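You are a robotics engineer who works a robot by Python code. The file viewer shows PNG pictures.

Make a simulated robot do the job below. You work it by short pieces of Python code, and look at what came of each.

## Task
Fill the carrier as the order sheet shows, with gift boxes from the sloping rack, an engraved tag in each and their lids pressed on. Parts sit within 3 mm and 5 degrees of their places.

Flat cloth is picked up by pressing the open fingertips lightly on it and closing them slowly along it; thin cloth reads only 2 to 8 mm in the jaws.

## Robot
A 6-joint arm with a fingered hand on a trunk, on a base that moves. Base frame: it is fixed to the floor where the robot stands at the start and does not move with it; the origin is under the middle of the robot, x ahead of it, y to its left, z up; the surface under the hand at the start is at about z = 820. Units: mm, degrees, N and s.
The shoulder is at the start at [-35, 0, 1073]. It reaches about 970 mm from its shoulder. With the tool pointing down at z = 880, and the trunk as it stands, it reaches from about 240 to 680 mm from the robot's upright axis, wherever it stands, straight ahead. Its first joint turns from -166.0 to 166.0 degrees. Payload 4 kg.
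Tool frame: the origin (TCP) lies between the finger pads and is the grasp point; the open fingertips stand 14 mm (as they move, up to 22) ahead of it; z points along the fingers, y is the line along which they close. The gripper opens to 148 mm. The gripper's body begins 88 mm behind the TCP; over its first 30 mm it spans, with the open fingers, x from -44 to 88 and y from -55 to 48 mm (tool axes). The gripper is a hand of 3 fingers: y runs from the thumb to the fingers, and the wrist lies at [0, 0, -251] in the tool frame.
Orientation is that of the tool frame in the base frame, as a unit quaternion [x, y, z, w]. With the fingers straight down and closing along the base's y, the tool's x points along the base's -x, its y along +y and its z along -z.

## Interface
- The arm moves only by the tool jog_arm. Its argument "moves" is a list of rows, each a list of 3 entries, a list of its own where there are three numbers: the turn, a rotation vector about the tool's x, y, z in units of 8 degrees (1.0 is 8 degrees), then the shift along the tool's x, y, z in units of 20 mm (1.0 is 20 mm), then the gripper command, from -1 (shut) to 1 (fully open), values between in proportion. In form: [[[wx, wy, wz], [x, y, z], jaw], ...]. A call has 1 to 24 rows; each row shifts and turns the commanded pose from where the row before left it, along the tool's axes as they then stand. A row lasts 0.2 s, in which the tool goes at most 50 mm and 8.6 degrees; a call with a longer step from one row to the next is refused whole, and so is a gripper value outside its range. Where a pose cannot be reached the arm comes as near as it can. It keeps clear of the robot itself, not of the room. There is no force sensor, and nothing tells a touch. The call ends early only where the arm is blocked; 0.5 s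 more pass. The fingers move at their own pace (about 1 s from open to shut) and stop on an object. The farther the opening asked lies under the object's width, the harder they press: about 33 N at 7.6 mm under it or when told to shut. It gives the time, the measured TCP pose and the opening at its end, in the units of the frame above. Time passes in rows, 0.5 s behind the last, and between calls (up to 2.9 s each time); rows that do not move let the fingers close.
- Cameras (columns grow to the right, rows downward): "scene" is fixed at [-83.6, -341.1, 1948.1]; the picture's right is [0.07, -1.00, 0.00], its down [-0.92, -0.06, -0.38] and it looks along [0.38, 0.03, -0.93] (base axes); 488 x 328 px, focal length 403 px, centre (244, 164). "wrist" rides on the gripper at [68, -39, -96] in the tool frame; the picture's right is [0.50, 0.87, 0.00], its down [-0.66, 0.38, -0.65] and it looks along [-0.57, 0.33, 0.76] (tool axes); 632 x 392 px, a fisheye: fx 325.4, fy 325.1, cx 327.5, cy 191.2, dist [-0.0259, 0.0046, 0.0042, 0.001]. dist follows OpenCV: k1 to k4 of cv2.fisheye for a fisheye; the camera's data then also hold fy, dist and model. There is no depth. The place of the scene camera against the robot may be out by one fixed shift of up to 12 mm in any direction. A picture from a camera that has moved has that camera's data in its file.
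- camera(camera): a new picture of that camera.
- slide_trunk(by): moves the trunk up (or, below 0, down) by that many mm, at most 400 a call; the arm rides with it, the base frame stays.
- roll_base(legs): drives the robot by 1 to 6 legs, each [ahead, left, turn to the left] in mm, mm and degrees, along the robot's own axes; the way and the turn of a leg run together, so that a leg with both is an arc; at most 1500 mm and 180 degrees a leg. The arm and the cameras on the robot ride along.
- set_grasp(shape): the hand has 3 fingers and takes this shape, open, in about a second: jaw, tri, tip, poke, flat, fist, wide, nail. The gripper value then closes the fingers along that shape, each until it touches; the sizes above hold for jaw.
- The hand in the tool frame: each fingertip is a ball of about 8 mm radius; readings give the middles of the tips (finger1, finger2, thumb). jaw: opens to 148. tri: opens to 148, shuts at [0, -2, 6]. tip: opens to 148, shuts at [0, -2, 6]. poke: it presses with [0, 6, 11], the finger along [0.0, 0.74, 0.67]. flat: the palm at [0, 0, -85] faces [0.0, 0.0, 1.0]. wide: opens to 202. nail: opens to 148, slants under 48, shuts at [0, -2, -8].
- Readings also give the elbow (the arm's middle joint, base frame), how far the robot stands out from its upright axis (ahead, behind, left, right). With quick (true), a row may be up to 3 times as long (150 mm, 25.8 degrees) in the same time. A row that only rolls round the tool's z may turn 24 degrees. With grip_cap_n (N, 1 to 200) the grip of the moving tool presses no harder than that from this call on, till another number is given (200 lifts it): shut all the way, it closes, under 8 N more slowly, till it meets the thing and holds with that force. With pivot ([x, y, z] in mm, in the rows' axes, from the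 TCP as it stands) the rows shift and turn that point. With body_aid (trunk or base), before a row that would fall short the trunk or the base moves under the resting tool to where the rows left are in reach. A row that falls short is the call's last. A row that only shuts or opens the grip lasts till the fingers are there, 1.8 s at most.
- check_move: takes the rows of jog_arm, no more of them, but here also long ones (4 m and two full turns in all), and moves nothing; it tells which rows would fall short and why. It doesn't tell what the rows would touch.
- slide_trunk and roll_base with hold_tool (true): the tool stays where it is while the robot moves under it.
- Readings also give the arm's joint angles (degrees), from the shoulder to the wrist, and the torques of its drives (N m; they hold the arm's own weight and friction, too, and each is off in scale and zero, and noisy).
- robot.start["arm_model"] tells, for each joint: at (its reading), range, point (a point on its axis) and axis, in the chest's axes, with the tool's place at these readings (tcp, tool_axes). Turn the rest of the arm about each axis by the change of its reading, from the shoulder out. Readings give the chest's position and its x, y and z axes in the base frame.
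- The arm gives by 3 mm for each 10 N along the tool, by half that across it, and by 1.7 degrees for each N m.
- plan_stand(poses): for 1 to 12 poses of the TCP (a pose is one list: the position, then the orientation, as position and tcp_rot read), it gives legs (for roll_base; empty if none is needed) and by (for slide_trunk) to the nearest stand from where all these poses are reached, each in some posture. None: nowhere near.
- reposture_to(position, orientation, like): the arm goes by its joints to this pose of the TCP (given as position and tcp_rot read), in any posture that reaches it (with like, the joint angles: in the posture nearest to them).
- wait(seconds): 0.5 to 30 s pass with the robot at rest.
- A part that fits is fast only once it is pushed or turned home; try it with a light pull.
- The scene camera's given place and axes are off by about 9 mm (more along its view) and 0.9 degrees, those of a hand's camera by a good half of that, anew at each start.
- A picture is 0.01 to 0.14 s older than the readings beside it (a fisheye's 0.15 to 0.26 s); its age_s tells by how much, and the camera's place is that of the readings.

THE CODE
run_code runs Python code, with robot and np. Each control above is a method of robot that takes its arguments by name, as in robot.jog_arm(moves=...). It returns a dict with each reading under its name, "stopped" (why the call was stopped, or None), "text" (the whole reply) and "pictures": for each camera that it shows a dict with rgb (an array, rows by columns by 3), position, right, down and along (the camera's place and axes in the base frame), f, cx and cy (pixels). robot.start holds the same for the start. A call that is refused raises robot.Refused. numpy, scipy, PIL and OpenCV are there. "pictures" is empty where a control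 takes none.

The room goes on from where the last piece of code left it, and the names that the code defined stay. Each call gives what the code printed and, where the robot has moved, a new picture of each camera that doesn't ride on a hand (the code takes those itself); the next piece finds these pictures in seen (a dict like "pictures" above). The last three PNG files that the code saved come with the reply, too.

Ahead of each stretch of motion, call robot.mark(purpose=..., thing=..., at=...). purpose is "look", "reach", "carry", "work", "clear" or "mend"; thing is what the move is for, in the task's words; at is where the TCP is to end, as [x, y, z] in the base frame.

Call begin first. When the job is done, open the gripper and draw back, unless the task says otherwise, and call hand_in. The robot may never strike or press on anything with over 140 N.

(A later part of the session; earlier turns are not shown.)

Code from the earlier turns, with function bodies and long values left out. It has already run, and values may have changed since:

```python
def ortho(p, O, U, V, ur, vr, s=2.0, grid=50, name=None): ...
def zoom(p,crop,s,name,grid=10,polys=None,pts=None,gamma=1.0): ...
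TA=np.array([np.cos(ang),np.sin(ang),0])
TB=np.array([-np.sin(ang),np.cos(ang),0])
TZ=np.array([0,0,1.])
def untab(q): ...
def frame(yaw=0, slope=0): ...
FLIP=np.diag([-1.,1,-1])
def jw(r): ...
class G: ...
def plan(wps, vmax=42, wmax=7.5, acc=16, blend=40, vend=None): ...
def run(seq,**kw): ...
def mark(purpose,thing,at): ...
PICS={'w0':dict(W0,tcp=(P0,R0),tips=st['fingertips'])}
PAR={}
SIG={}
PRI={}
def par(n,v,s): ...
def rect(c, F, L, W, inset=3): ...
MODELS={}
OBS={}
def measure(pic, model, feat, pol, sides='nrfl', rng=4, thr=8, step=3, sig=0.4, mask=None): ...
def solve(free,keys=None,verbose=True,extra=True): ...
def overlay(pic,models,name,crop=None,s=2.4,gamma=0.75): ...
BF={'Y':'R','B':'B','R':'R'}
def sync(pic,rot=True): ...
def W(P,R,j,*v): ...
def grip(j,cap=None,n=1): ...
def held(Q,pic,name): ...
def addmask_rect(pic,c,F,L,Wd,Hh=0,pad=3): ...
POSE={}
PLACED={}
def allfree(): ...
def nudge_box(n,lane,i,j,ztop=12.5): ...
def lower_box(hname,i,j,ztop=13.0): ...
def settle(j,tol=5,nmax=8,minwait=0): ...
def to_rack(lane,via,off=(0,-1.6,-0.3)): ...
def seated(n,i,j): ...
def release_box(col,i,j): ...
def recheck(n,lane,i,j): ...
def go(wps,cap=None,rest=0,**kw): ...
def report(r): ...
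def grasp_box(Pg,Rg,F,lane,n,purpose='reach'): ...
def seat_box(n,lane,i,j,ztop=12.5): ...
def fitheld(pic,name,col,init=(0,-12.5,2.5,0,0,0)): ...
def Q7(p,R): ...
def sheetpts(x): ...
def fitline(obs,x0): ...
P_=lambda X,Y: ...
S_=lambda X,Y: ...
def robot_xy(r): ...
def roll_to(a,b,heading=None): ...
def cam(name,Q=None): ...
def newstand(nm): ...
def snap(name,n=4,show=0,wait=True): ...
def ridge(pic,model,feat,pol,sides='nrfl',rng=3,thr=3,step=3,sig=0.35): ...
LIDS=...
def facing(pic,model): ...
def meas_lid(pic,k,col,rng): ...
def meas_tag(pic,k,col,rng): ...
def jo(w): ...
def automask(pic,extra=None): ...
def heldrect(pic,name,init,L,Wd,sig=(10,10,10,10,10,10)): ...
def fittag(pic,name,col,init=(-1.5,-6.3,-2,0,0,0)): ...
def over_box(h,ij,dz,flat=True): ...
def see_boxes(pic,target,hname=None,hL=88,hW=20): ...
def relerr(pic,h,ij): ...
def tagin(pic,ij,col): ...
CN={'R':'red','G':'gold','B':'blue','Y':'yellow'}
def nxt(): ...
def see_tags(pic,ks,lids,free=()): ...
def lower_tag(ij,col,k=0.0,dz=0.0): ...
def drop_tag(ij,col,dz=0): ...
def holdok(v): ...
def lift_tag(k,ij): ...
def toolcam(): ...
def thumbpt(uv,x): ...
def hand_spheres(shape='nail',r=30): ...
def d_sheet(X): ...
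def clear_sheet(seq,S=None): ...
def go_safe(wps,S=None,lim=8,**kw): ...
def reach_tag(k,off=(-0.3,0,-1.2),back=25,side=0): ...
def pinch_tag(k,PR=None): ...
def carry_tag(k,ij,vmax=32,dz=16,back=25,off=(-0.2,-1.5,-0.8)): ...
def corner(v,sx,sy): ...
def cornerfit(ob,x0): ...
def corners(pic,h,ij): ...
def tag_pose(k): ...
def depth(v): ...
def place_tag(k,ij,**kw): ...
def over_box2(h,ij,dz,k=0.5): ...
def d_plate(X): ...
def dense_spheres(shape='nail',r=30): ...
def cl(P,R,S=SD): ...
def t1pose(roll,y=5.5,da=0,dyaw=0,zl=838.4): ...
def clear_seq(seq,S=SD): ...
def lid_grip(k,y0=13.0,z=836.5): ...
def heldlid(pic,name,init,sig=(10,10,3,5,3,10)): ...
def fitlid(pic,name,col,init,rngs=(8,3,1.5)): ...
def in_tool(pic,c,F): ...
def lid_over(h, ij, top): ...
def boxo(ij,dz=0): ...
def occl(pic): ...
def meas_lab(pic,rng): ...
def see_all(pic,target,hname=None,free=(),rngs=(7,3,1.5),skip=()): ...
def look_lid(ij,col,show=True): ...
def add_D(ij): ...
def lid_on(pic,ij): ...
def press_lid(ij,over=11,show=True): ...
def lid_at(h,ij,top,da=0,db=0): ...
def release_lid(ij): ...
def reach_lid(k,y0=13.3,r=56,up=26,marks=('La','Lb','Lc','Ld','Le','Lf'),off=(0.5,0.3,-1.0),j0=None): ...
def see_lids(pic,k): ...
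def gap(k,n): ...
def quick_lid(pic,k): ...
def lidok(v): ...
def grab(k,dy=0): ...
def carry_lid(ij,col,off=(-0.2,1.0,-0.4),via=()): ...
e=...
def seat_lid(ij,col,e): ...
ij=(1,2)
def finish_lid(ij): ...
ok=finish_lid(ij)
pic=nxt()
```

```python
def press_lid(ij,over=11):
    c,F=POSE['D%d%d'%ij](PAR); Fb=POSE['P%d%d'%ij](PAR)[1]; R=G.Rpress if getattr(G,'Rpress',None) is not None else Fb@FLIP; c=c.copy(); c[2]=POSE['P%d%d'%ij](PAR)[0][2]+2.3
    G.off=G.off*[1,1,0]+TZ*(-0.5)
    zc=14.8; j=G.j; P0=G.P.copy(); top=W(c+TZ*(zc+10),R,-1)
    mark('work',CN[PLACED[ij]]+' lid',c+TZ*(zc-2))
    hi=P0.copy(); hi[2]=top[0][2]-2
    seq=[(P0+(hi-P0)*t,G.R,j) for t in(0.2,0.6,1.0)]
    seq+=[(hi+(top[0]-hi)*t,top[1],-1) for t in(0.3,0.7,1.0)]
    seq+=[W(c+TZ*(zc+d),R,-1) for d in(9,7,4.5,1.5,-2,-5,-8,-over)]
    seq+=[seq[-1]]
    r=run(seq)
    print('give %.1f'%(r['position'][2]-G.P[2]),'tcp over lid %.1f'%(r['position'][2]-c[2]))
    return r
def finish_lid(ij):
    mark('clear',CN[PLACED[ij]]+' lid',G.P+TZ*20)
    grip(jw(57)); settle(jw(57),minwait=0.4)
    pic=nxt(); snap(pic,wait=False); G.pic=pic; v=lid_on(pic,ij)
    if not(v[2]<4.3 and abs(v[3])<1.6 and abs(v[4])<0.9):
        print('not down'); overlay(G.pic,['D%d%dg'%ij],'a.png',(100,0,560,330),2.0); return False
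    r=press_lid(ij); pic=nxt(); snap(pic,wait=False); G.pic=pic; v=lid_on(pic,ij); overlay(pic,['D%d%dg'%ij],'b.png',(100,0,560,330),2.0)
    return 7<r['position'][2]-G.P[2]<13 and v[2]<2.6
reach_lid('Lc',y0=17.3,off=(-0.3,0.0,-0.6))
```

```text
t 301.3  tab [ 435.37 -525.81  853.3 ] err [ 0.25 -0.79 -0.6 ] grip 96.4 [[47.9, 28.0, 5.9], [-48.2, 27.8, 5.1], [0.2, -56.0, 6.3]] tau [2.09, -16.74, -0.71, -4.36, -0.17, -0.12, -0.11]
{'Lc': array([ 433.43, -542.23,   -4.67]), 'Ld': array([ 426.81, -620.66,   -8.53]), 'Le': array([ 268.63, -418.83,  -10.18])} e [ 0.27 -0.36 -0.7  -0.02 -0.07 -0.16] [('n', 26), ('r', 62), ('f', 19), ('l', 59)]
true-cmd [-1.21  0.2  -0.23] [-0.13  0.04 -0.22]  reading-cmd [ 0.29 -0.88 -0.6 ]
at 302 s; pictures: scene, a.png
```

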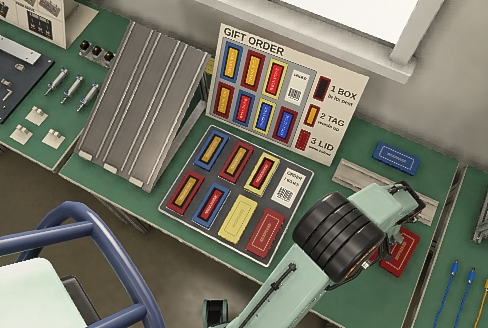

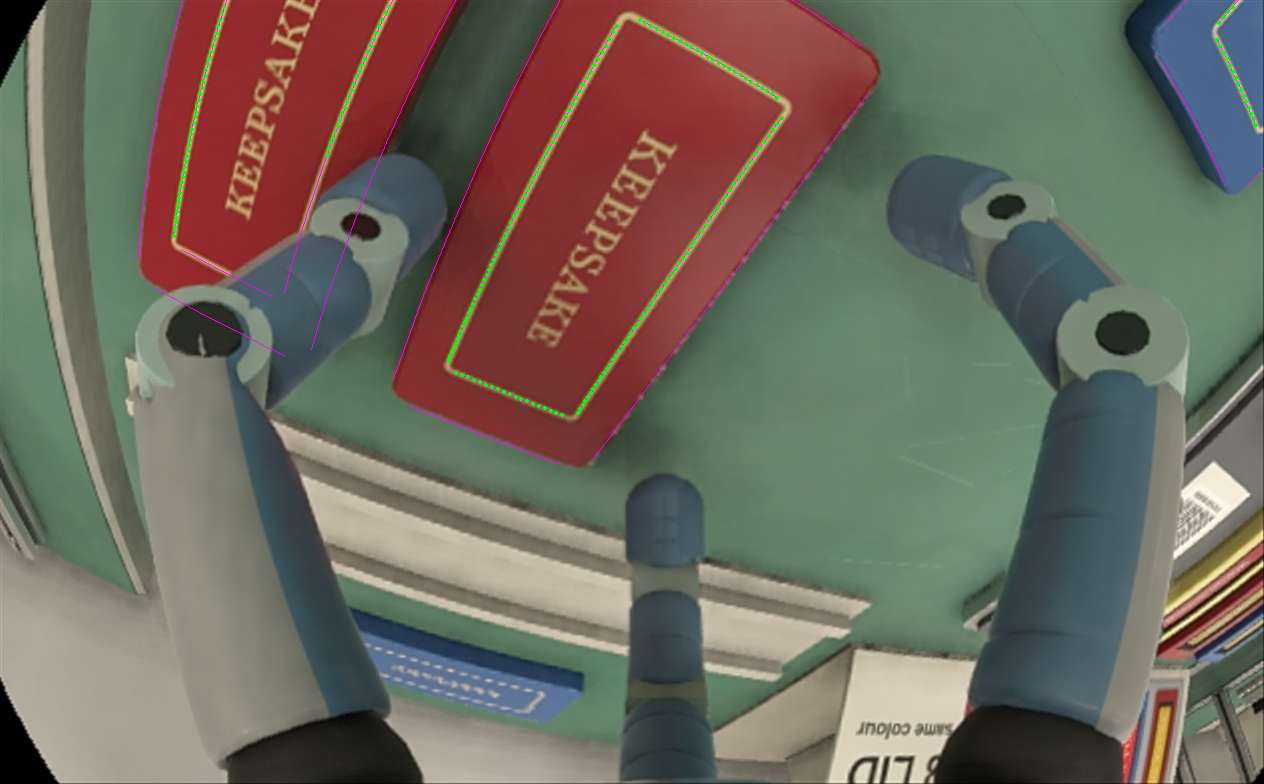

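```python
def down_lid(k,y0,z=835.4):
    Pg,Rg=lid_grip(k,y0,z)
    run(plan([W(Pg+TZ*11,Rg,G.j),W(Pg,Rg,G.j,4)],vmax=6,acc=6,blend=3))
    dz=G.last['position'][2]-G.P[2]; return dz<2.0
ok=down_lid('Lc',17.3) and grab('Lc'); print(ok)
ij=(0,1)
if ok: e,r=carry_lid(ij,'R',off=(-0.5,0.3,-1.0))
```

```text
t 303.1  tab [ 436.75 -525.21  835.8 ] err [ 0.7  -0.02  0.17] grip 96.4 [[47.9, 28.0, 5.9], [-48.2, 27.8, 5.1], [0.2, -56.0, 6.3]] tau [2.54, -17.85, -0.77, -3.88, -0.08, -0.09, -0.15]
t 304.0  tab [ 436.84 -525.17  835.5 ] err [ 0.8   0.02 -0.13] grip 75.6 [[35.1, 21.0, 6.9], [-38.4, 23.6, 6.2], [0.4, -48.9, 6.0]] tau [2.16, -17.01, -0.59, -3.57, -0.16, -0.12, -0.14]
h113 [  0.58 -12.21   3.34  -1.12   0.09   0.29] +- [0.08 0.07 0.25 0.48 0.24 0.1 ]
n 183 median |e| 0.023415407521078162 outl 0.0
[('n', 30), ('r', 68), ('f', 20), ('l', 65)]
grip 68.1 [[25.1, 21.7, 3.4], [-26.8, 20.9, 4.0], [0.3, -47.1, 6.0]]
True
t 309.0  tab [465.59 -91.97 861.1 ] err [-0.53 -1.47 -2.7 ] grip 65.8 [[19.6, 21.0, 2.3], [-21.2, 20.7, 2.8], [0.3, -47.1, 6.0]] tau [0.25, -19.41, -0.61, -4.72, -0.09, -0.05, -0.15]
h114 [  0.51 -12.63   3.41  -1.57   0.27   0.12] +- [0.08 0.07 0.25 0.49 0.23 0.09]
n 177 median |e| 0.020414519625977456 outl 0.0
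[('n', 30), ('r', 68), ('f', 20), ('l', 59)]
e [-1.57 -2.04  1.2  -0.06 -0.02  0.04] {'P02i': 73, 'P00i': 77, 'P10i': 42, 'lab': 52} med 0.07
true-cmd [-1.13 -0.3  -1.39] [ 0.23  0.24 -0.08]  reading-cmd [-0.55 -1.69 -2.9 ]
held in box [-0.57 -0.53 14.09] [0.68 0.42 0.09] tcp above 17.3
grip 65.8 [[19.6, 21.0, 2.3], [-21.2, 20.7, 2.8], [0.3, -47.1, 6.0]] tau [-0.21, -19.8, -0.59, -4.87, -0.15, 0.0, -0.13]
at 310 s; pictures: scene, b.png, a.png
```

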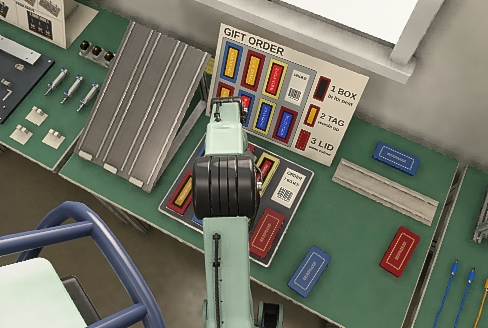

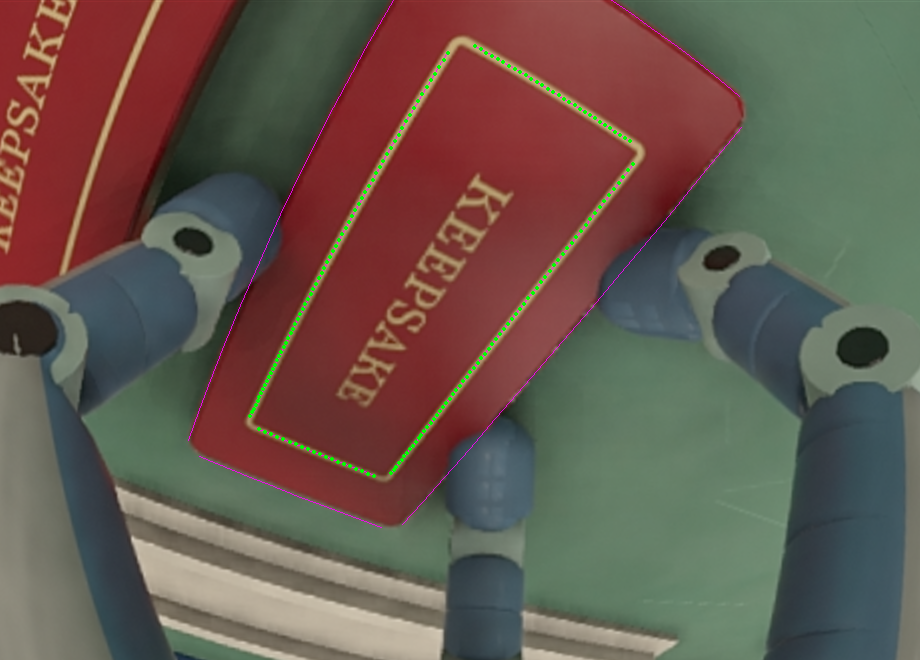

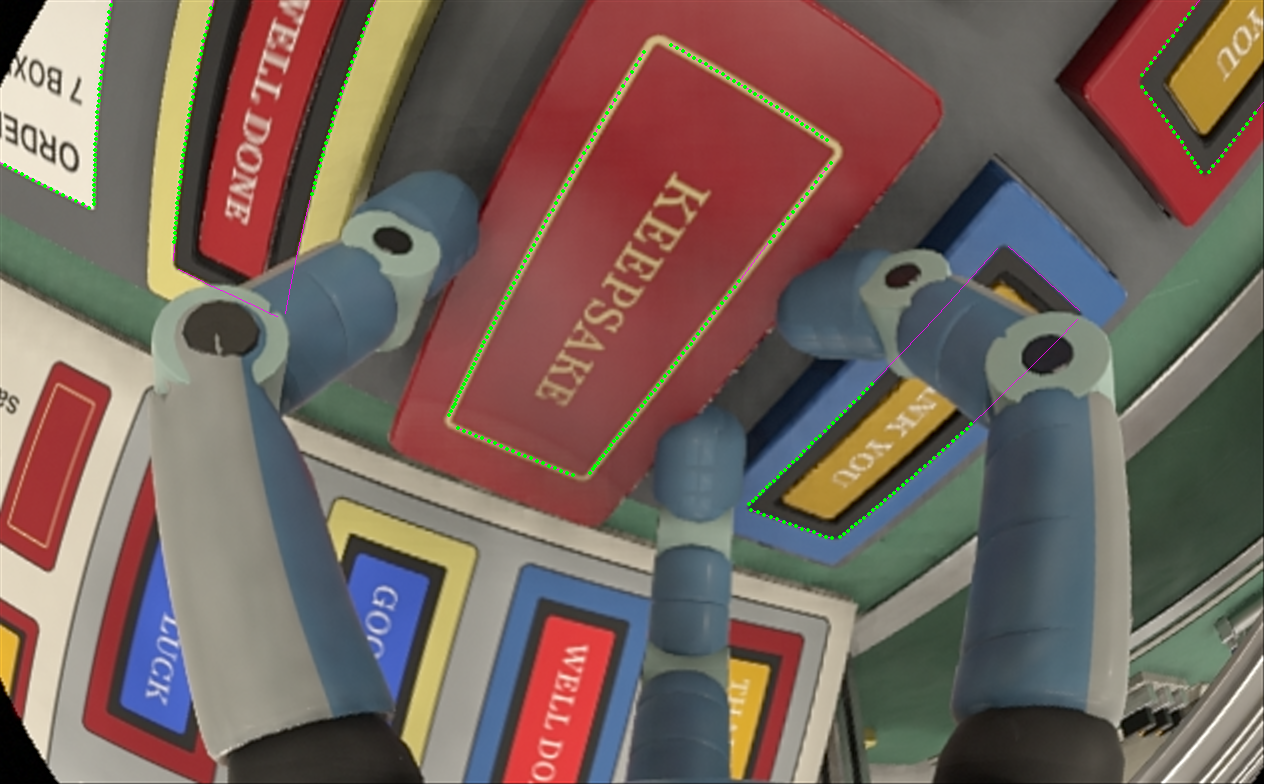

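```python
ok=seat_lid(ij,'R',e); print(ok)
if ok: ok=finish_lid(ij); print(ok)
```

```text
t 311.0  tab [465.36 -89.68 851.5 ] err [-1.35  0.28 -0.26] grip 65.8 [[20.4, 20.7, 3.0], [-21.2, 20.7, 2.8], [0.3, -47.1, 6.0]] tau [-0.41, -17.98, -0.67, -4.36, -0.23, -0.04, -0.11]
h115 [  0.56 -12.65   3.36  -1.69   0.43   0.07] +- [0.08 0.06 0.25 0.49 0.23 0.09]
n 183 median |e| 0.021258405181019603 outl 0.0
[('n', 30), ('r', 68), ('f', 20), ('l', 65)]
e [ 0.5  -0.91  0.06 -0.06 -0.03  0.02] {'P02i': 78, 'P00i': 84, 'P10i': 36, 'lab': 50} med 0.07
true-cmd [-0.51 -0.6  -1.04] [0.05 0.24 0.03]  reading-cmd [-0.23 -0.54 -0.96]
held in box [ 0.6  -0.3   2.64] [-0.06  0.17  0.16] tcp above 5.61
grip 65.8 [[20.4, 20.7, 3.0], [-21.2, 20.7, 2.8], [0.3, -47.1, 6.0]] tau [0.15, -19.48, -0.62, -4.58, -0.18, 0.02, -0.19]
True
t 312.9  tab [466.61 -90.55 851.1 ] err [-0.1  -0.59 -0.66] grip 99.5 [[51.3, 28.8, 5.5], [-49.0, 29.0, 6.9], [-0.9, -57.0, 5.8]] tau [-0.12, -19.08, -0.65, -4.52, -0.11, 0.14, -0.18]
  t 313.4 100.6 [[52.2, 27.9, 5.9], [-49.0, 29.0, 6.9], [-0.9, -57.0, 5.8]] dz -2.1
e [-1.05  0.85  0.01 -0.4  -0.11  0.04] {'P02i': 72, 'P00i': 107, 'P10i': 37, 'lab': 50} med 0.39
true-cmd [-0.75  0.49 -1.1 ] [-0.12  0.07 -0.04]  reading-cmd [-2.07 -0.58 -2.06]
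D01 [ 0.27  0.7   2.05 -0.26 -0.04  0.09] +- [0.08 0.06 0.25 0.49 0.23 0.09]
n 183 median |e| 0.02502365076770187 outl 0.0
t 316.9  tab [ 466.46 -101.74  861.2 ] err [0.7  1.02 9.49] grip 43.9 [[22.8, 13.4, 4.0], [-26.2, 14.2, 5.2], [-0.2, -28.3, 6.0]] tau [0.04, -4.14, -0.5, 1.88, -0.25, 0.06, -0.04]
give 9.5 tcp over lid 13.8
e [-0.72 -0.24  0.2  -0.31 -0.17 -0.01] {'P02i': 78, 'P00i': 72, 'P10i': 41, 'lab': 57} med 0.38
true-cmd [0.05 1.35 9.39] [ 0.15 -0.38 -0.29]  reading-cmd [0.7  1.02 9.49]
D01 [ 0.32  0.87  1.8  -0.33 -0.04  0.03] +- [0.1  0.11 0.32 0.5  0.3  0.12]
n 112 median |e| 0.025177746105148734 outl 0.0
True
at 317 s; pictures: scene, a.png, b.png
```

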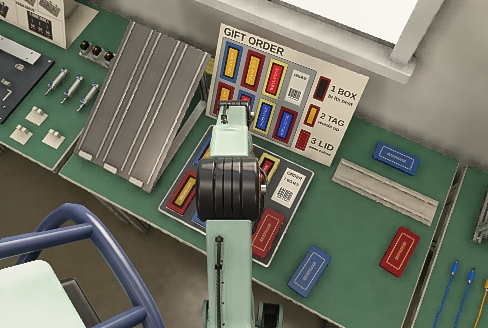

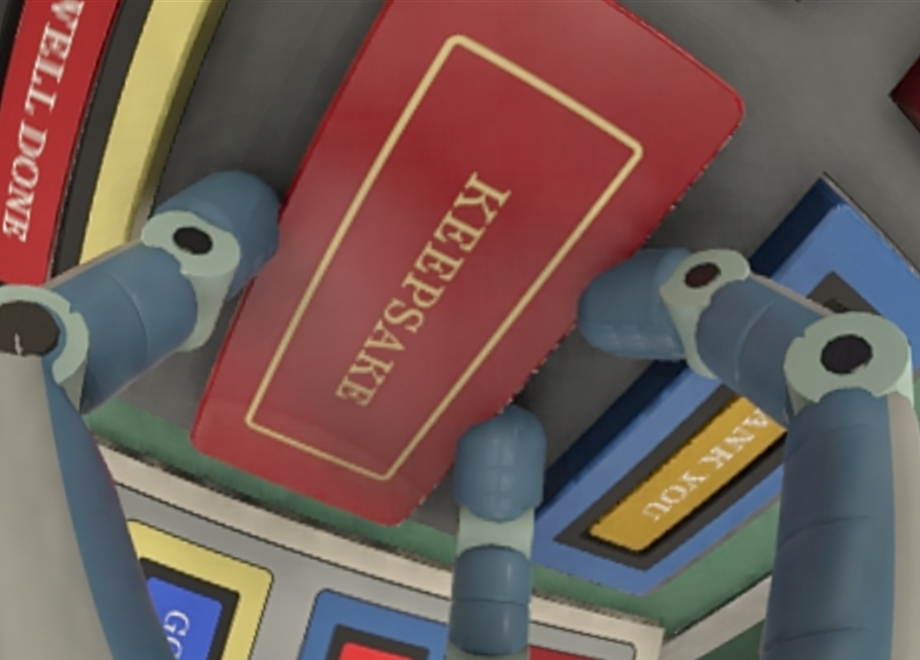

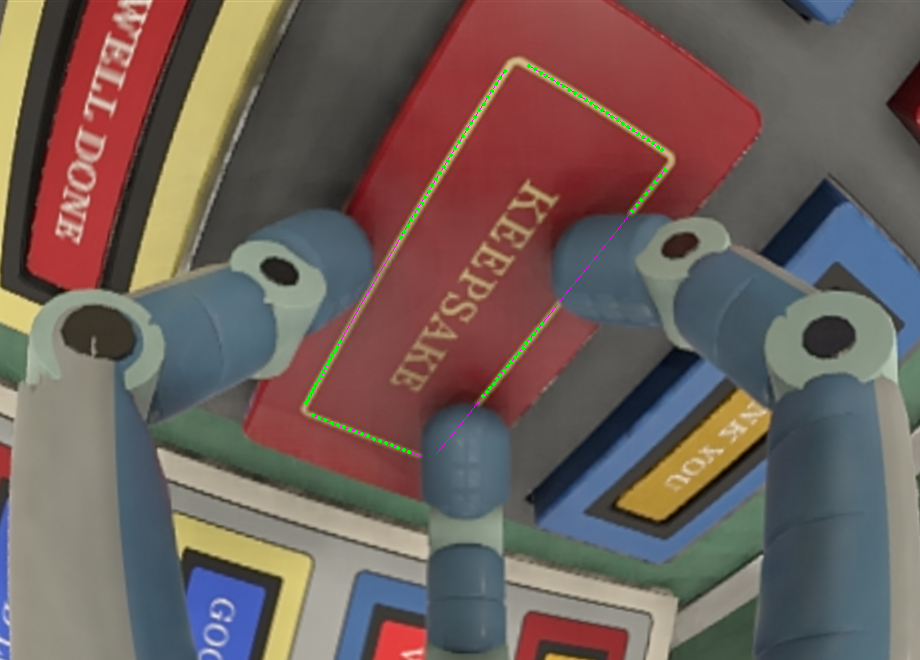

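```python
pic=G.pic; prev='w%d'%(int(pic[1:])-1)
old={k:PAR['P%d%d'%k].copy() for k in PLACED}
for p in(prev,pic): PAR['e_'+p][:]=0
def refit(pics,free,extra_keys=()):
    keys=[k for k in OBS if k[0] in pics and (k[1]=='lab' or (k[1][0]=='P' and k[1][-1]=='i') or (k[1][0] in 'DL' and k[1][-1]=='g'))]+list(extra_keys)
    olds={p:SIG['e_'+p].copy() for p in pics}
    for p in pics: SIG['e_'+p]=olds[p]*2.5
    solve(['e_'+p for p in pics]+free,keys,extra=False)
    for p in pics: SIG['e_'+p]=olds[p]
for k in((0,0),(0,2)): PRI['P%d%d'%k]=PAR['P%d%d'%k].copy(); print(SIG['P%d%d'%k])
refit([prev,pic],['P00','P02','D01'])
print(old[(0,0)],old[(0,2)])
overlay(prev,['P00i','P02i','P10i','lab','D01g'],'a.png',None,2.0)
```

```text
[0.9 1.2 0.7]
[0.9 1.2 0.7]
e_w116 [-1.08 -0.63  0.62 -0.15 -0.03  0.05] +- [0.24 0.32 0.1  0.07 0.11 0.04]
e_w117 [-0.89 -1.96  0.66 -0.03 -0.15  0.04] +- [0.26 0.35 0.09 0.07 0.11 0.05]
P00 [ 0.14 -0.25  0.22] +- [0.25 0.19 0.18]
P02 [ 0.42  0.39 -0.07] +- [0.9  0.13 0.16]
D01 [ 0.56 -0.28  2.45 -0.12  0.14  0.09] +- [0.14 0.16 0.21 0.35 0.21 0.08]
n 809 median |e| 0.06106566748557937 outl 0.0
[ 0.16 -0.29  0.14] [ 0.42  1.64 -0.29]
at 317 s; pictures: a.png
```

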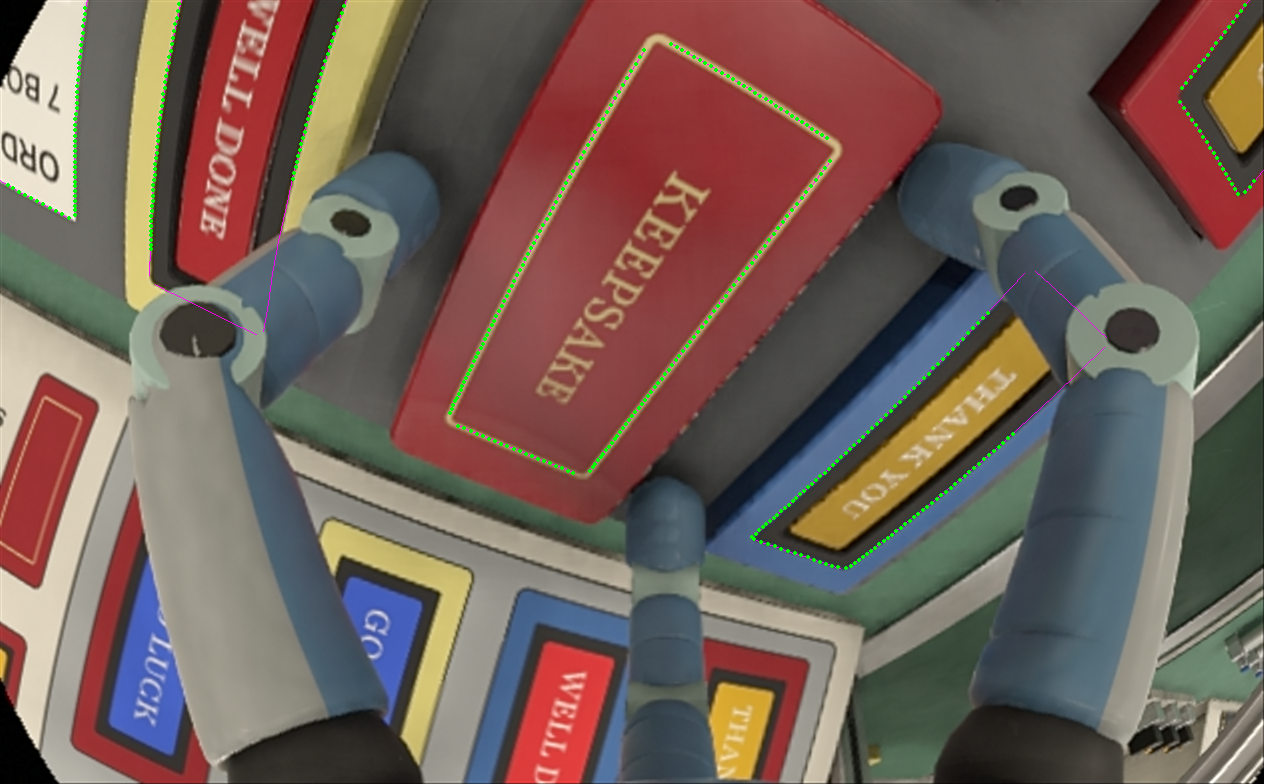

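```python
for p in('w115',prev,pic):
    if p=='w115': print(p,relerr(p,'h115',(0,1))[0]); continue
    solve(['D01'],[(p,'D01g')],extra=False,verbose=False); print(p,PAR['D01'])
for p,d in(('w97','D13'),('w98','D13'),('w103','D13'),('w110','D12'),('w111','D12')):
    keep=PAR[d].copy(); solve([d],[(p,d+'g')],extra=False,verbose=False); print(p,d,PAR[d]); PAR[d]=keep
```

```text
held in box [ 0.6  -0.3   2.64] [-0.06  0.17  0.16] tcp above 5.61
w115 [ 0.6  -0.3   2.64]
w116 [ 0.54 -0.31  2.54 -0.07  0.14  0.1 ]
w117 [ 0.61 -0.22  2.27 -0.08  0.08  0.08]
w97 D13 [ 0.53 -0.54  2.3   0.    0.11 -0.25]
w98 D13 [ 0.48 -0.44  2.07 -0.1   0.15 -0.22]
w103 D13 [-0.31 -0.55  2.3   0.04  0.1  -0.25]
w110 D12 [-0.34 -0.08  3.31 -0.01  0.06  0.09]
w111 D12 [-0.3   0.37  1.89 -0.11  0.11  0.06]
at 317 s; pictures: none, as the robot has not moved
```

```python
def press_lid(ij,over=11,R=None):
    c,F=POSE['D%d%d'%ij](PAR); Fb=POSE['P%d%d'%ij](PAR)[1]; R=Fb@FLIP if R is None else R; c=c.copy(); c[2]=POSE['P%d%d'%ij](PAR)[0][2]+2.3; c=c+R[:,1]*2.5
    G.off=G.off*[1,1,0]+TZ*(-0.5); jp=jw(16)
    zc=14.8; j=G.j; P0=G.P.copy(); top=W(c+TZ*(zc+10),R,jp)
    mark('work',CN[PLACED[ij]]+' lid',c+TZ*(zc-2))
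    hi=P0.copy(); hi[2]=top[0][2]-2
    seq=[(P0+(hi-P0)*t,G.R,j) for t in(0.2,0.6,1.0)]
    seq+=[(hi+(top[0]-hi)*t,top[1],jp) for t in(0.3,0.7,1.0)]
    seq+=[W(c+TZ*(zc+d),R,jp) for d in(8.5,5.5,2,-2,-5,-8,-over)]
    seq+=[seq[-1]]
    r=run(seq,grip_cap_n=200)
    print('give %.1f'%(r['position'][2]-G.P[2]),'tcp over lid %.1f'%(r['position'][2]-c[2]))
    return r
def finish_lid(ij,R=None):
    mark('clear',CN[PLACED[ij]]+' lid',G.P+TZ*20)
    run([(G.P,G.R,jw(47)),(G.P,G.R,jw(55.5))]); settle(jw(55.5),minwait=0.4)
    pic=nxt(); snap(pic,wait=False); G.pic=pic; v=lid_on(pic,ij)
    if not(v[2]<4.3 and abs(v[3])<1.6 and abs(v[4])<0.9):
        print('not down'); overlay(G.pic,['D%d%dg'%ij],'a.png',(100,0,560,330),2.0); return False
    r=press_lid(ij,R=R); pic=nxt(); snap(pic,wait=False); G.pic=pic; v=lid_on(pic,ij); overlay(pic,['D%d%dg'%ij],'b.png',(100,0,560,330),2.0)
    return 7<r['position'][2]-G.P[2]<13 and v[2]<2.6
PAR['D01'][:]=[0.56,-0.28,2.45,-0.1,0.12,0.09]; PAR['D12'][:]=[-0.32,0.2,2.15,-0.05,0.08,0.07]
reach_lid('Ld',y0=13.8,off=(-1.0,0.2,-0.5))
```

```text
t 320.8  tab [ 429.41 -607.89  851.1 ] err [-0.45 -0.68 -2.7 ] grip 95.9 [[47.8, 28.1, 6.4], [-49.1, 28.2, 5.8], [1.0, -56.3, 5.7]] tau [3.23, -18.87, -0.53, -4.23, -0.22, -0.13, -0.17]
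{'Ld': array([ 426.82, -620.66,   -8.57]), 'Le': array([ 268.63, -418.83,  -10.18])} e [-1.09 -0.55  1.13 -0.06 -0.01  0.01] [('n', 26), ('r', 62), ('f', 19), ('l', 59)]
true-cmd [-1.68  1.07 -0.83] [-0.32  0.31 -0.01]  reading-cmd [-0.68 -0.89 -2.6 ]
at 321 s; pictures: scene, a.png
```

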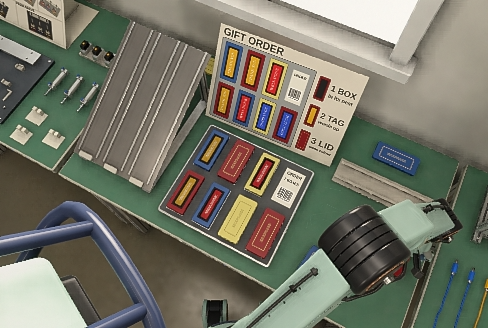

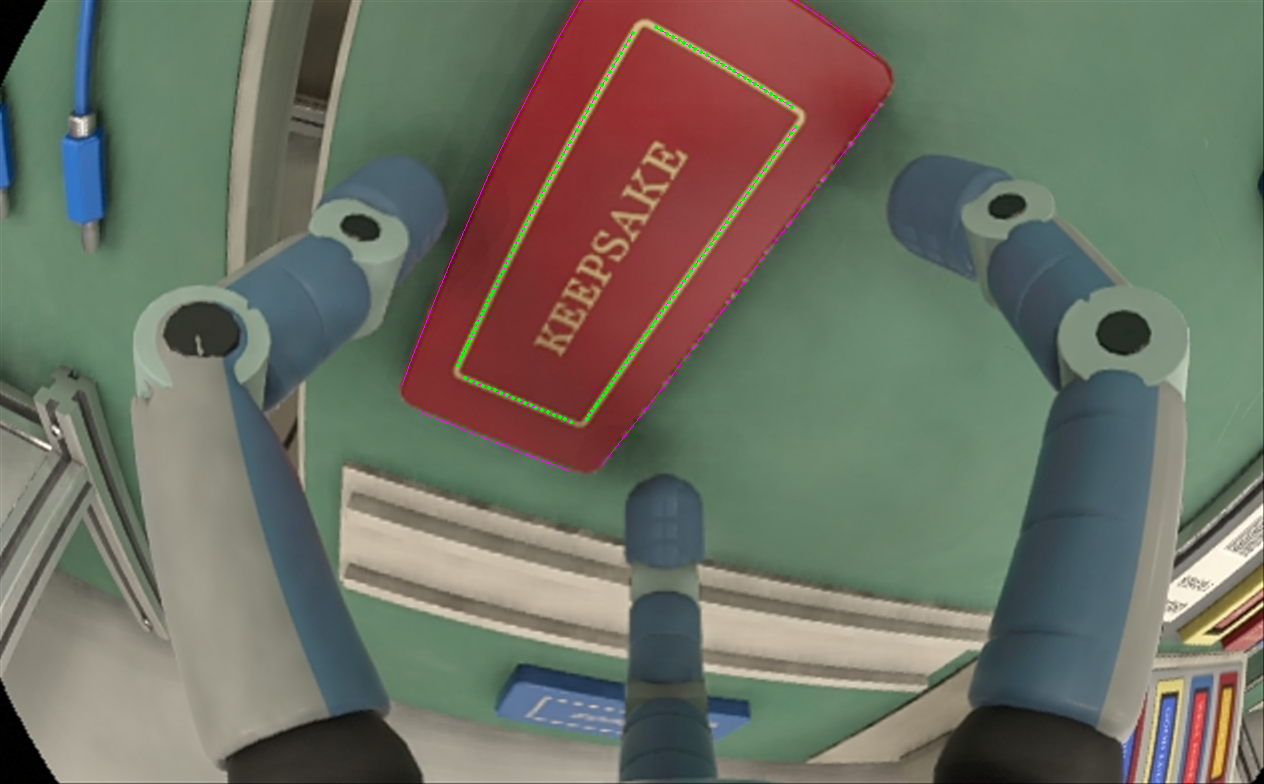

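```python
ok=down_lid('Ld',13.8) and grab('Ld'); print(ok)
ij=(1,0)
if ok: e,r=carry_lid(ij,'R',off=(-0.3,0.0,-1.0))
```

```text
t 322.5  tab [ 431.04 -608.38  835.6 ] err [ 0.49 -0.3  -0.63] grip 95.9 [[47.8, 28.1, 6.4], [-49.1, 28.2, 5.8], [1.0, -56.3, 5.7]] tau [2.48, -18.14, -0.44, -3.92, -0.07, -0.11, -0.17]
t 323.4  tab [ 430.91 -608.33  835.5 ] err [ 0.35 -0.25 -0.73] grip 74.7 [[35.0, 23.0, 5.1], [-35.2, 22.9, 5.3], [0.6, -48.1, 6.2]] tau [2.56, -18.41, -0.53, -4.41, -0.12, -0.05, -0.14]
h119 [  0.69 -12.28   3.95  -1.34   0.26  -0.16] +- [0.09 0.07 0.26 0.49 0.24 0.09]
n 178 median |e| 0.02273989620225994 outl 0.0
[('n', 30), ('r', 68), ('f', 20), ('l', 60)]
grip 68.3 [[25.8, 19.5, 4.5], [-24.9, 21.4, 4.1], [0.6, -48.1, 6.2]]
True
t 329.7  tab [317.39  -1.68 863.6 ] err [-0.   -1.24 -0.77] grip 69.0 [[26.8, 19.0, 5.8], [-28.1, 19.1, 5.6], [-0.3, -49.8, 5.8]] tau [-0.6, -16.97, -0.57, -3.97, -0.06, -0.05, -0.16]
h120 [  0.66 -14.25   5.04   0.09   0.43  -0.53] +- [0.08 0.06 0.25 0.49 0.23 0.09]
n 182 median |e| 0.020268449400412395 outl 0.0
[('n', 30), ('r', 68), ('f', 20), ('l', 64)]
e [-0.73 -1.01 -1.78 -0.09 -0.23  0.07] {'P02i': 70, 'P11i': 74, 'P00i': 70, 'D12g': 37} med 0.16
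true-cmd [ 0.15 -1.24 -1.39] [-0.07  0.1   0.2 ]  reading-cmd [ 0.04 -1.33 -0.77]
held in box [ 0.56 -2.73 13.18] [-1.5   0.27  0.57] tcp above 17.87
grip 69.0 [[26.8, 19.0, 5.8], [-28.1, 19.1, 5.6], [-0.3, -49.8, 5.8]] tau [-1.09, -17.06, -0.56, -4.26, -0.13, 0.04, -0.14]
at 330 s; pictures: scene, b.png, a.png
```

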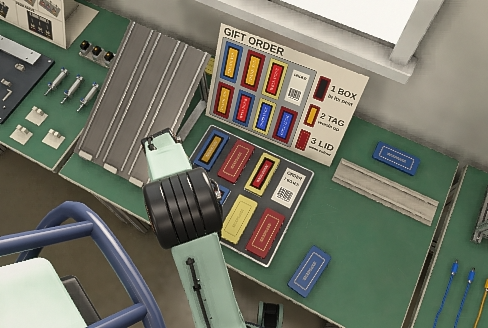

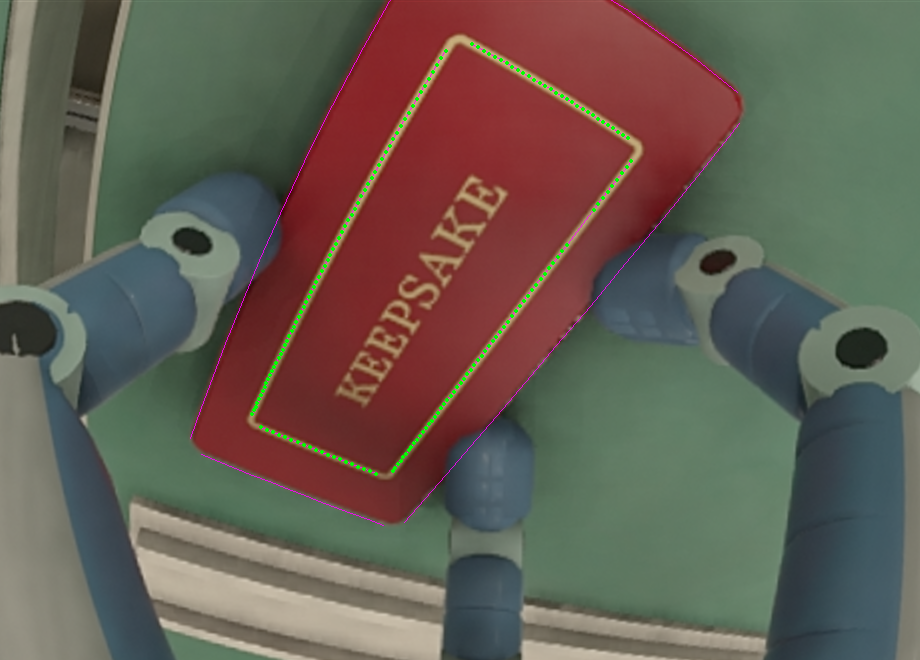

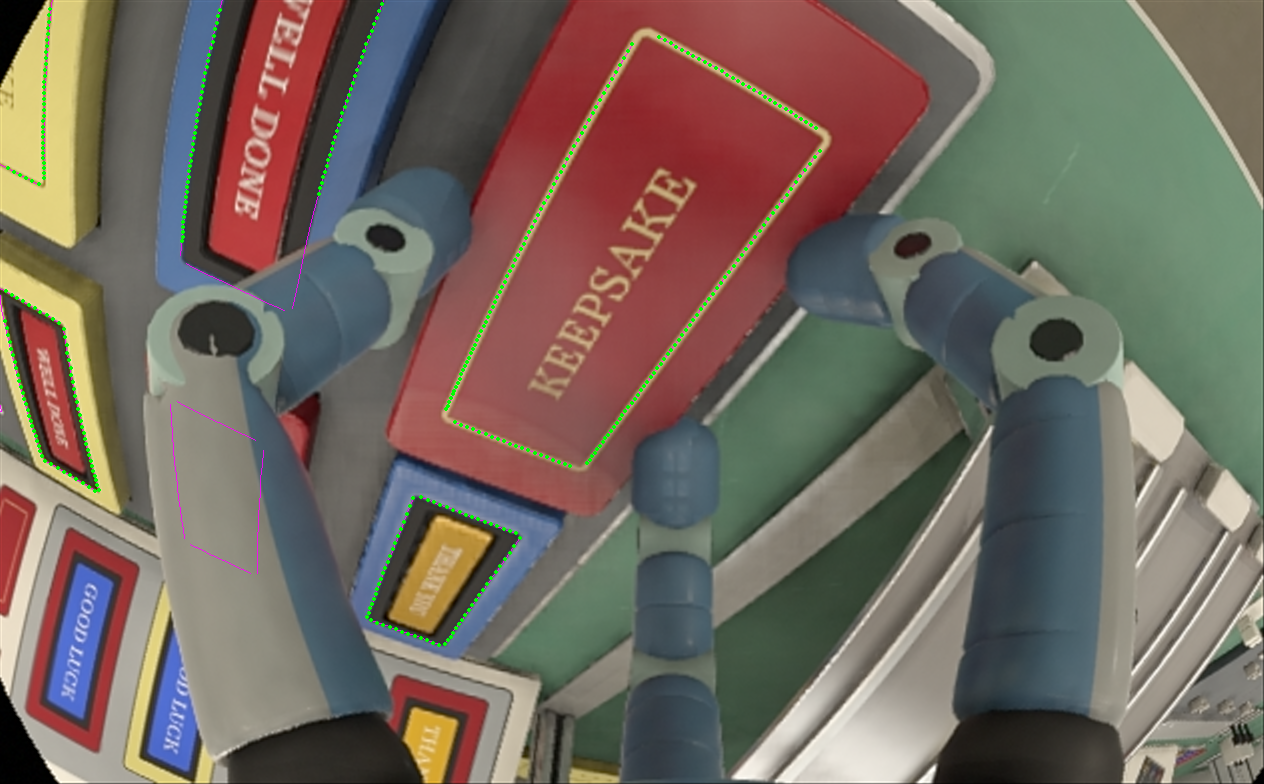

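```python
print([(k[1],s,len(q),np.median(q).round(2)) for k,s,q,sg in G.res])
pic=G.pic; print(PAR['P11'],PAR['P02'],PAR['D12'])
for k in('P11','P02','P00'): PRI[k]=PAR[k].copy()
refit(['w110','w111','w116','w117',pic] if False else ['w116','w117',pic],['P11','P02'])
sync(pic); e,r=relerr(pic,G.h,ij)
```

```text
[('P02i', 'n', 10, np.float64(0.02)), ('P02i', 'r', 24, np.float64(-0.25)), ('P02i', 'f', 9, np.float64(0.06)), ('P02i', 'l', 27, np.float64(0.15)), ('P11i', 'r', 42, np.float64(-0.25)), ('P11i', 'l', 32, np.float64(0.05)), ('P00i', 'n', 16, np.float64(0.05)), ('P00i', 'r', 21, np.float64(0.09)), ('P00i', 'f', 12, np.float64(0.19)), ('P00i', 'l', 21, np.float64(-0.08)), ('D12g', 'f', 6, np.float64(-0.02)), ('D12g', 'l', 31, np.float64(-0.5))]
[ 1.23  2.17 -0.26] [ 0.42  0.39 -0.07] [-0.32  0.2   2.15 -0.05  0.08  0.07]
e_w116 [-1.09 -0.62  0.61 -0.15 -0.04  0.04] +- [0.1  0.1  0.07 0.03 0.04 0.03]
e_w117 [-0.9  -1.94  0.65 -0.03 -0.15  0.04] +- [0.11 0.11 0.07 0.03 0.05 0.03]
e_w120 [ 0.18  0.   -1.78 -0.21 -0.11 -0.16] +- [0.31 0.32 0.23 0.06 0.06 0.08]
P11 [ 1.23  2.91 -0.45] +- [0.9  0.19 0.2 ]
P02 [ 0.51  0.4  -0.1 ] +- [0.26 0.06 0.12]
n 1060 median |e| 0.06366603146228159 outl 0.0
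true-cmd [ 0.63 -0.49 -1.56] [-0.22  0.16 -0.02]  reading-cmd [ 0.04 -1.33 -0.77]
held in box [ 0.95 -1.98 13.05] [-1.66  0.32  0.34] tcp above 17.7
at 330 s; pictures: none, as the robot has not moved
```

```python
PAR['P11'][:]=PRI['P11']
ortho(cam('w76'),untab([0,0,833.6]),-TB,-TA,(-70,60),(-560,-200),s=3,grid=20,name='a.png')
ortho(cam('w120'),untab([0,0,833.6]),-TB,-TA,(-70,60),(-560,-200),s=3,grid=20,name='b.png')
```

```text
at 330 s; pictures: a.png, b.png
```

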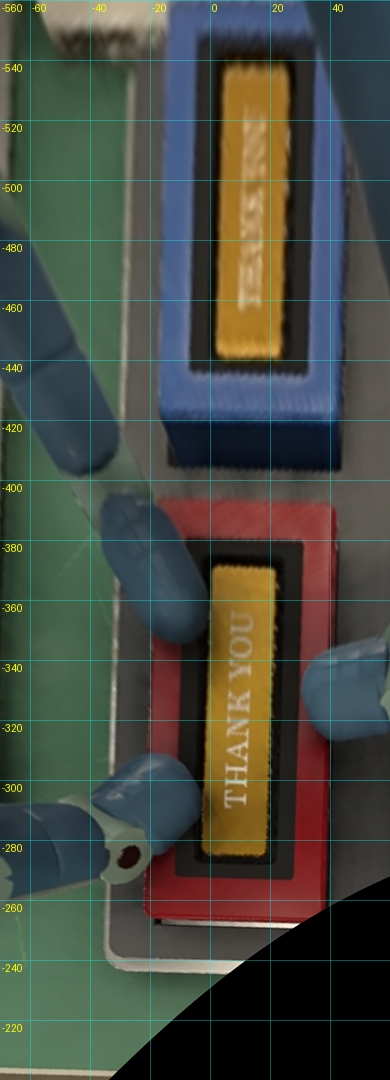

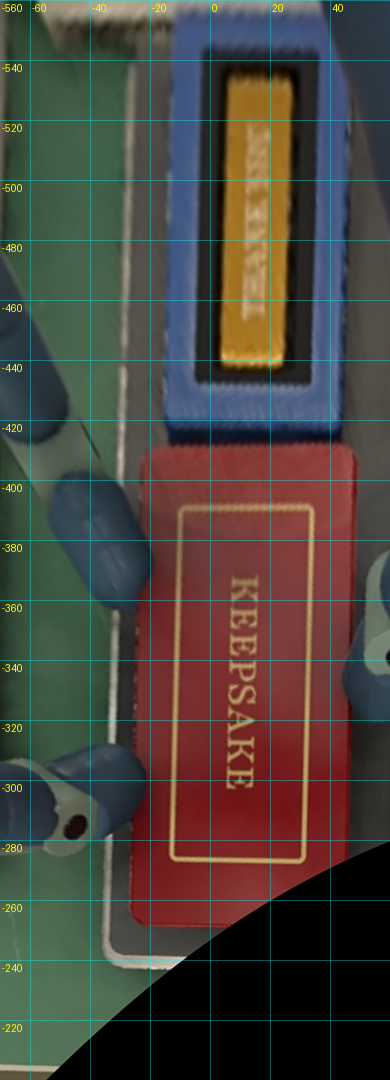

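```python
par('plate',[387.3,-143.7,834.3,-1.6,297,345],[3,3,.6,.5,6,6])
MODELS['plate']=lambda Q:rect(untab(Q['plate'][:3]),frame(Q['plate'][3]),*Q['plate'][4:6],6)
def meas_plate(pic,rng,lidded=None):
    m0=occl(pic); vis,hid=facing(pic,'plate'); measure(pic,'plate','lum',-1,sides=''.join(s for s in hid if s!='f'),rng=rng,thr=20,step=5); PICS[pic]['mask']=m0
PP=['w55','w61','w76','w82','w88','w92','w94','w107']
for rng in(9,3,1.5):
    for p in PP: meas_plate(p,rng)
    solve(['plate'],[(p,'plate') for p in PP],extra=False,verbose=rng<2)
print([(k[0],s,len(q),np.median(q).round(2)) for k,s,q,sg in G.res])
for rng in(4,1.5):
    meas_plate(pic,rng); SIG['e_'+pic]*=2.5
    solve(['e_'+pic],[(pic,m) for m in('plate','P11i','P00i','P02i','D12g')],extra=False,verbose=rng<2); SIG['e_'+pic]/=2.5
print([(k[1],s,len(q),np.median(q).round(2)) for k,s,q,sg in G.res]); sync(pic); e,r=relerr(pic,G.h,ij)
overlay(pic,['plate','P11i','P00i'],'a.png',None,2.0)
```

```text
plate [ 385.91 -142.67  833.56   -1.71  299.85  344.54] +- [2.12 0.09 0.18 0.02 4.24 0.18]
n 277 median |e| 0.13643447250178578 outl 0.0
[('w55', 'n', 18, np.float64(-0.1)), ('w61', 'l', 36, np.float64(0.05)), ('w76', 'n', 15, np.float64(0.17)), ('w76', 'l', 25, np.float64(-0.01)), ('w82', 'n', 18, np.float64(0.17)), ('w88', 'n', 23, np.float64(0.04)), ('w88', 'r', 17, np.float64(-0.04)), ('w92', 'n', 19, np.float64(0.02)), ('w92', 'r', 26, np.float64(0.13)), ('w94', 'n', 16, np.float64(-0.05)), ('w94', 'r', 25, np.float64(0.1)), ('w107', 'n', 21, np.float64(-0.34)), ('w107', 'r', 18, np.float64(-0.03))]
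e_w120 [-0.57 -0.75 -1.16 -0.04 -0.11  0.01] +- [0.14 0.13 0.15 0.04 0.05 0.03]
n 297 median |e| 0.12876786891250624 outl 0.0
[('plate', 'n', 7, np.float64(0.0)), ('plate', 'l', 39, np.float64(-0.13)), ('P11i', 'r', 42, np.float64(-0.11)), ('P11i', 'l', 32, np.float64(0.19)), ('P00i', 'n', 16, np.float64(-0.1)), ('P00i', 'r', 21, np.float64(-0.03)), ('P00i', 'f', 12, np.float64(0.12)), ('P00i', 'l', 21, np.float64(0.06)), ('P02i', 'n', 10, np.float64(0.11)), ('P02i', 'r', 24, np.float64(-0.17)), ('P02i', 'f', 9, np.float64(-0.1)), ('P02i', 'l', 27, np.float64(0.04)), ('D12g', 'f', 6, np.float64(-0.03)), ('D12g', 'l', 31, np.float64(-0.83))]
true-cmd [ 0.02 -1.01 -0.92] [-0.06  0.23  0.14]  reading-cmd [ 0.04 -1.33 -0.77]
held in box [ 0.39 -2.5  13.65] [-1.5   0.39  0.5 ] tcp above 18.33
at 330 s; pictures: a.png
```

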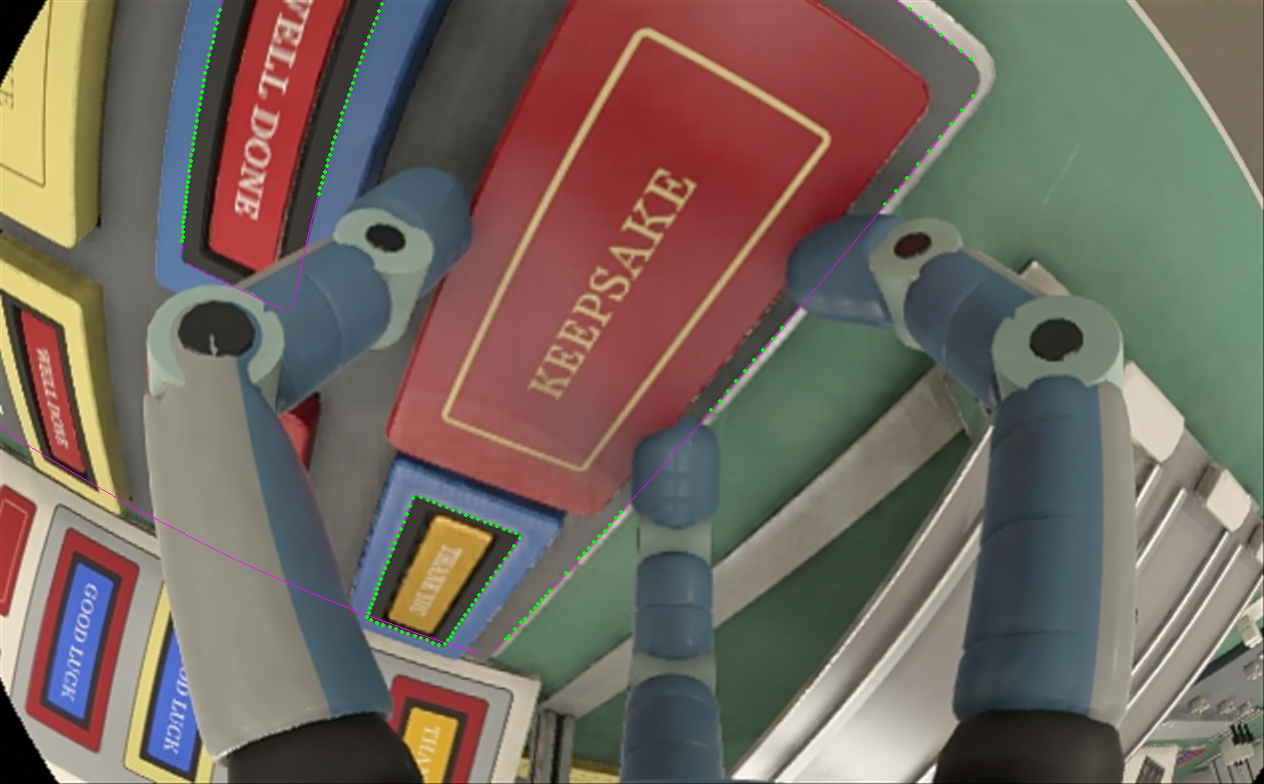

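```python
def see_all(pic,target,hname=None,free=(),rngs=(7,3,1.5),skip=()):
    automask(pic)
    if hname: addmask_rect(pic,*held(PAR,pic,hname),132,60,12,3)
    cam(pic); old=SIG['e_'+pic].copy(); SIG['e_'+pic]=old*2.5
    ks=[k for k in PLACED if k not in G.lidded and k not in skip]; ds=['D%d%d'%k for k in G.lidded if 'D%d%d'%k in PAR and k not in skip]
    for rng in rngs:
        for k in ks: measure(pic,'P%d%di'%k,BF[PLACED[k]],-1,rng=rng,thr=10)
        for d in ds: meas_lid(pic,d,PLACED[(int(d[1]),int(d[2]))],rng)
        for k in G.loose:
            if k!='Lf': meas_lid(pic,k,LIDS[k][1],rng)
        meas_lab(pic,rng); meas_plate(pic,rng)
        ms=['P%d%di'%k for k in ks]+[d+'g' for d in ds]+[k+'g' for k in G.loose if k!='Lf']+['lab','plate']
        solve(['e_'+pic]+list(free),[(pic,m) for m in ms],extra=False,verbose=False)
    SIG['e_'+pic]=old; G.ms=ms
    print('e',PAR['e_'+pic],{m:(sum(len(q) for s,q,_ in OBS[(pic,m)]),float(np.median(np.abs(np.concatenate([a[2] for a in G.res if a[0][1]==m]))).round(2))) for m in ms if OBS[(pic,m)]}); sync(pic)
PRI['D12']=PAR['D12'].copy(); SIG['D12']=np.array([.5,1,.05,.05,.05,.2]); solve(['D12'],[(pic,'D12g')],extra=False)
ok=seat_lid(ij,'R',e); print(ok)
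if ok: ok=finish_lid(ij); print(ok)
```

```text
D12 [-0.36 -0.51  2.15 -0.05  0.08  0.06] +- [0.14 0.15 0.05 0.05 0.05 0.18]
n 37 median |e| 0.02604830933102171 outl 0.0
t 331.1  tab [315.83   0.91 862.6 ] err [-1.33 -1.03 -1.2 ] grip 69.0 [[26.8, 19.0, 5.8], [-28.1, 19.1, 5.6], [-0.3, -49.8, 5.8]] tau [-1.08, -17.61, -0.67, -4.23, -0.13, 0.09, -0.1]
h121 [  0.66 -14.25   5.05   0.08   0.42  -0.53] +- [0.08 0.06 0.25 0.49 0.23 0.09]
n 182 median |e| 0.021487898059073134 outl 0.0
[('n', 30), ('r', 68), ('f', 20), ('l', 64)]
e [-0.62 -1.57  0.96 -0.03 -0.27  0.11] {'P02i': (63, 0.09), 'P11i': (73, 0.1), 'P00i': (69, 0.07), 'D12g': (30, 0.16), 'plate': (38, 0.1)}
true-cmd [-0.39 -0.87 -1.02] [-0.22  0.26  0.14]  reading-cmd [-1.65 -1.06 -0.8 ]
held in box [-0.41  0.11 12.63] [-0.15  0.02 -0.  ] tcp above 17.67
grip 69.0 [[26.8, 19.0, 5.8], [-28.1, 19.1, 5.6], [-0.3, -49.8, 5.8]] tau [-0.82, -16.77, -0.67, -4.25, -0.11, -0.03, -0.12]
t 333.0  tab [315.74   1.63 853.1 ] err [-1.83 -0.17 -0.3 ] grip 69.0 [[26.8, 19.0, 5.8], [-28.1, 19.1, 5.6], [-0.3, -49.8, 5.8]] tau [-1.05, -16.06, -0.58, -3.92, -0.21, 0.16, -0.08]
h122 [  0.63 -14.21   5.08  -0.04   0.44  -0.52] +- [0.08 0.06 0.25 0.49 0.23 0.09]
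n 182 median |e| 0.020932005981146883 outl 0.0
[('n', 30), ('r', 68), ('f', 20), ('l', 64)]
e [-0.06 -0.68  0.1  -0.04 -0.02 -0.  ] {'P02i': (52, 0.07), 'P11i': (77, 0.1), 'P00i': (65, 0.08), 'plate': (50, 0.12)}
true-cmd [-0.27 -0.77 -0.96] [-0.34  0.29  0.15]  reading-cmd [-1.86  0.14 -0.8 ]
held in box [0.14 0.14 2.26] [ 0.    0.05 -0.  ] tcp above 7.34
grip 69.0 [[26.8, 19.0, 5.8], [-28.1, 19.1, 5.6], [-0.3, -49.8, 5.8]] tau [-0.55, -16.94, -0.69, -3.29, -0.21, 0.29, -0.16]
True
t 335.0  tab [315.68   1.5  852.7 ] err [-1.88 -0.3  -0.7 ] grip 95.5 [[47.4, 28.3, 5.7], [-48.2, 28.2, 5.8], [0.1, -56.2, 6.0]] tau [-0.88, -16.97, -0.6, -4.13, -0.12, -0.03, -0.13]
  t 335.5 95.4 [[47.4, 28.3, 5.7], [-48.2, 28.2, 5.8], [0.1, -56.2, 6.0]] dz -0.7
e [-0.01 -0.71  0.08 -0.03 -0.02  0.  ] {'P02i': (53, 0.06), 'P11i': (73, 0.1), 'P00i': (66, 0.07), 'plate': (56, 0.11)}
true-cmd [-0.36 -1.14 -0.94] [-0.4   0.31  0.14]  reading-cmd [-1.92 -0.21 -0.7 ]
D10 [0.13 0.17 2.23 0.02 0.05 0.01] +- [0.09 0.06 0.25 0.49 0.23 0.09]
n 182 median |e| 0.02420273035573358 outl 0.0
t 338.8  tab [315.15  -8.54 860.7 ] err [-1.43  0.92  8.99] grip 14.7 [[10.7, 6.0, 5.1], [-11.9, 6.1, 4.9], [0.6, -11.8, 4.2]] tau [0.92, -3.95, -0.65, 1.78, -0.29, 0.06, -0.17]
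give 9.0 tcp over lid 13.3
e [-1.34 -0.63 -0.94 -0.08 -0.06  0.04] {'P02i': (70, 0.09), 'P11i': (82, 0.08), 'P00i': (46, 0.08), 'D12g': (40, 0.13), 'plate': (40, 0.17)}
true-cmd [-0.   -0.62  8.75] [ 0.11 -0.08  0.04]  reading-cmd [-1.43  0.92  8.99]
D10 [0.22 0.22 1.85 0.03 0.04 0.01] +- [0.09 0.17 0.29 0.64 0.25 0.22]
n 81 median |e| 0.015288215348344122 outl 0.0
True
at 339 s; pictures: scene, a.png, b.png
```

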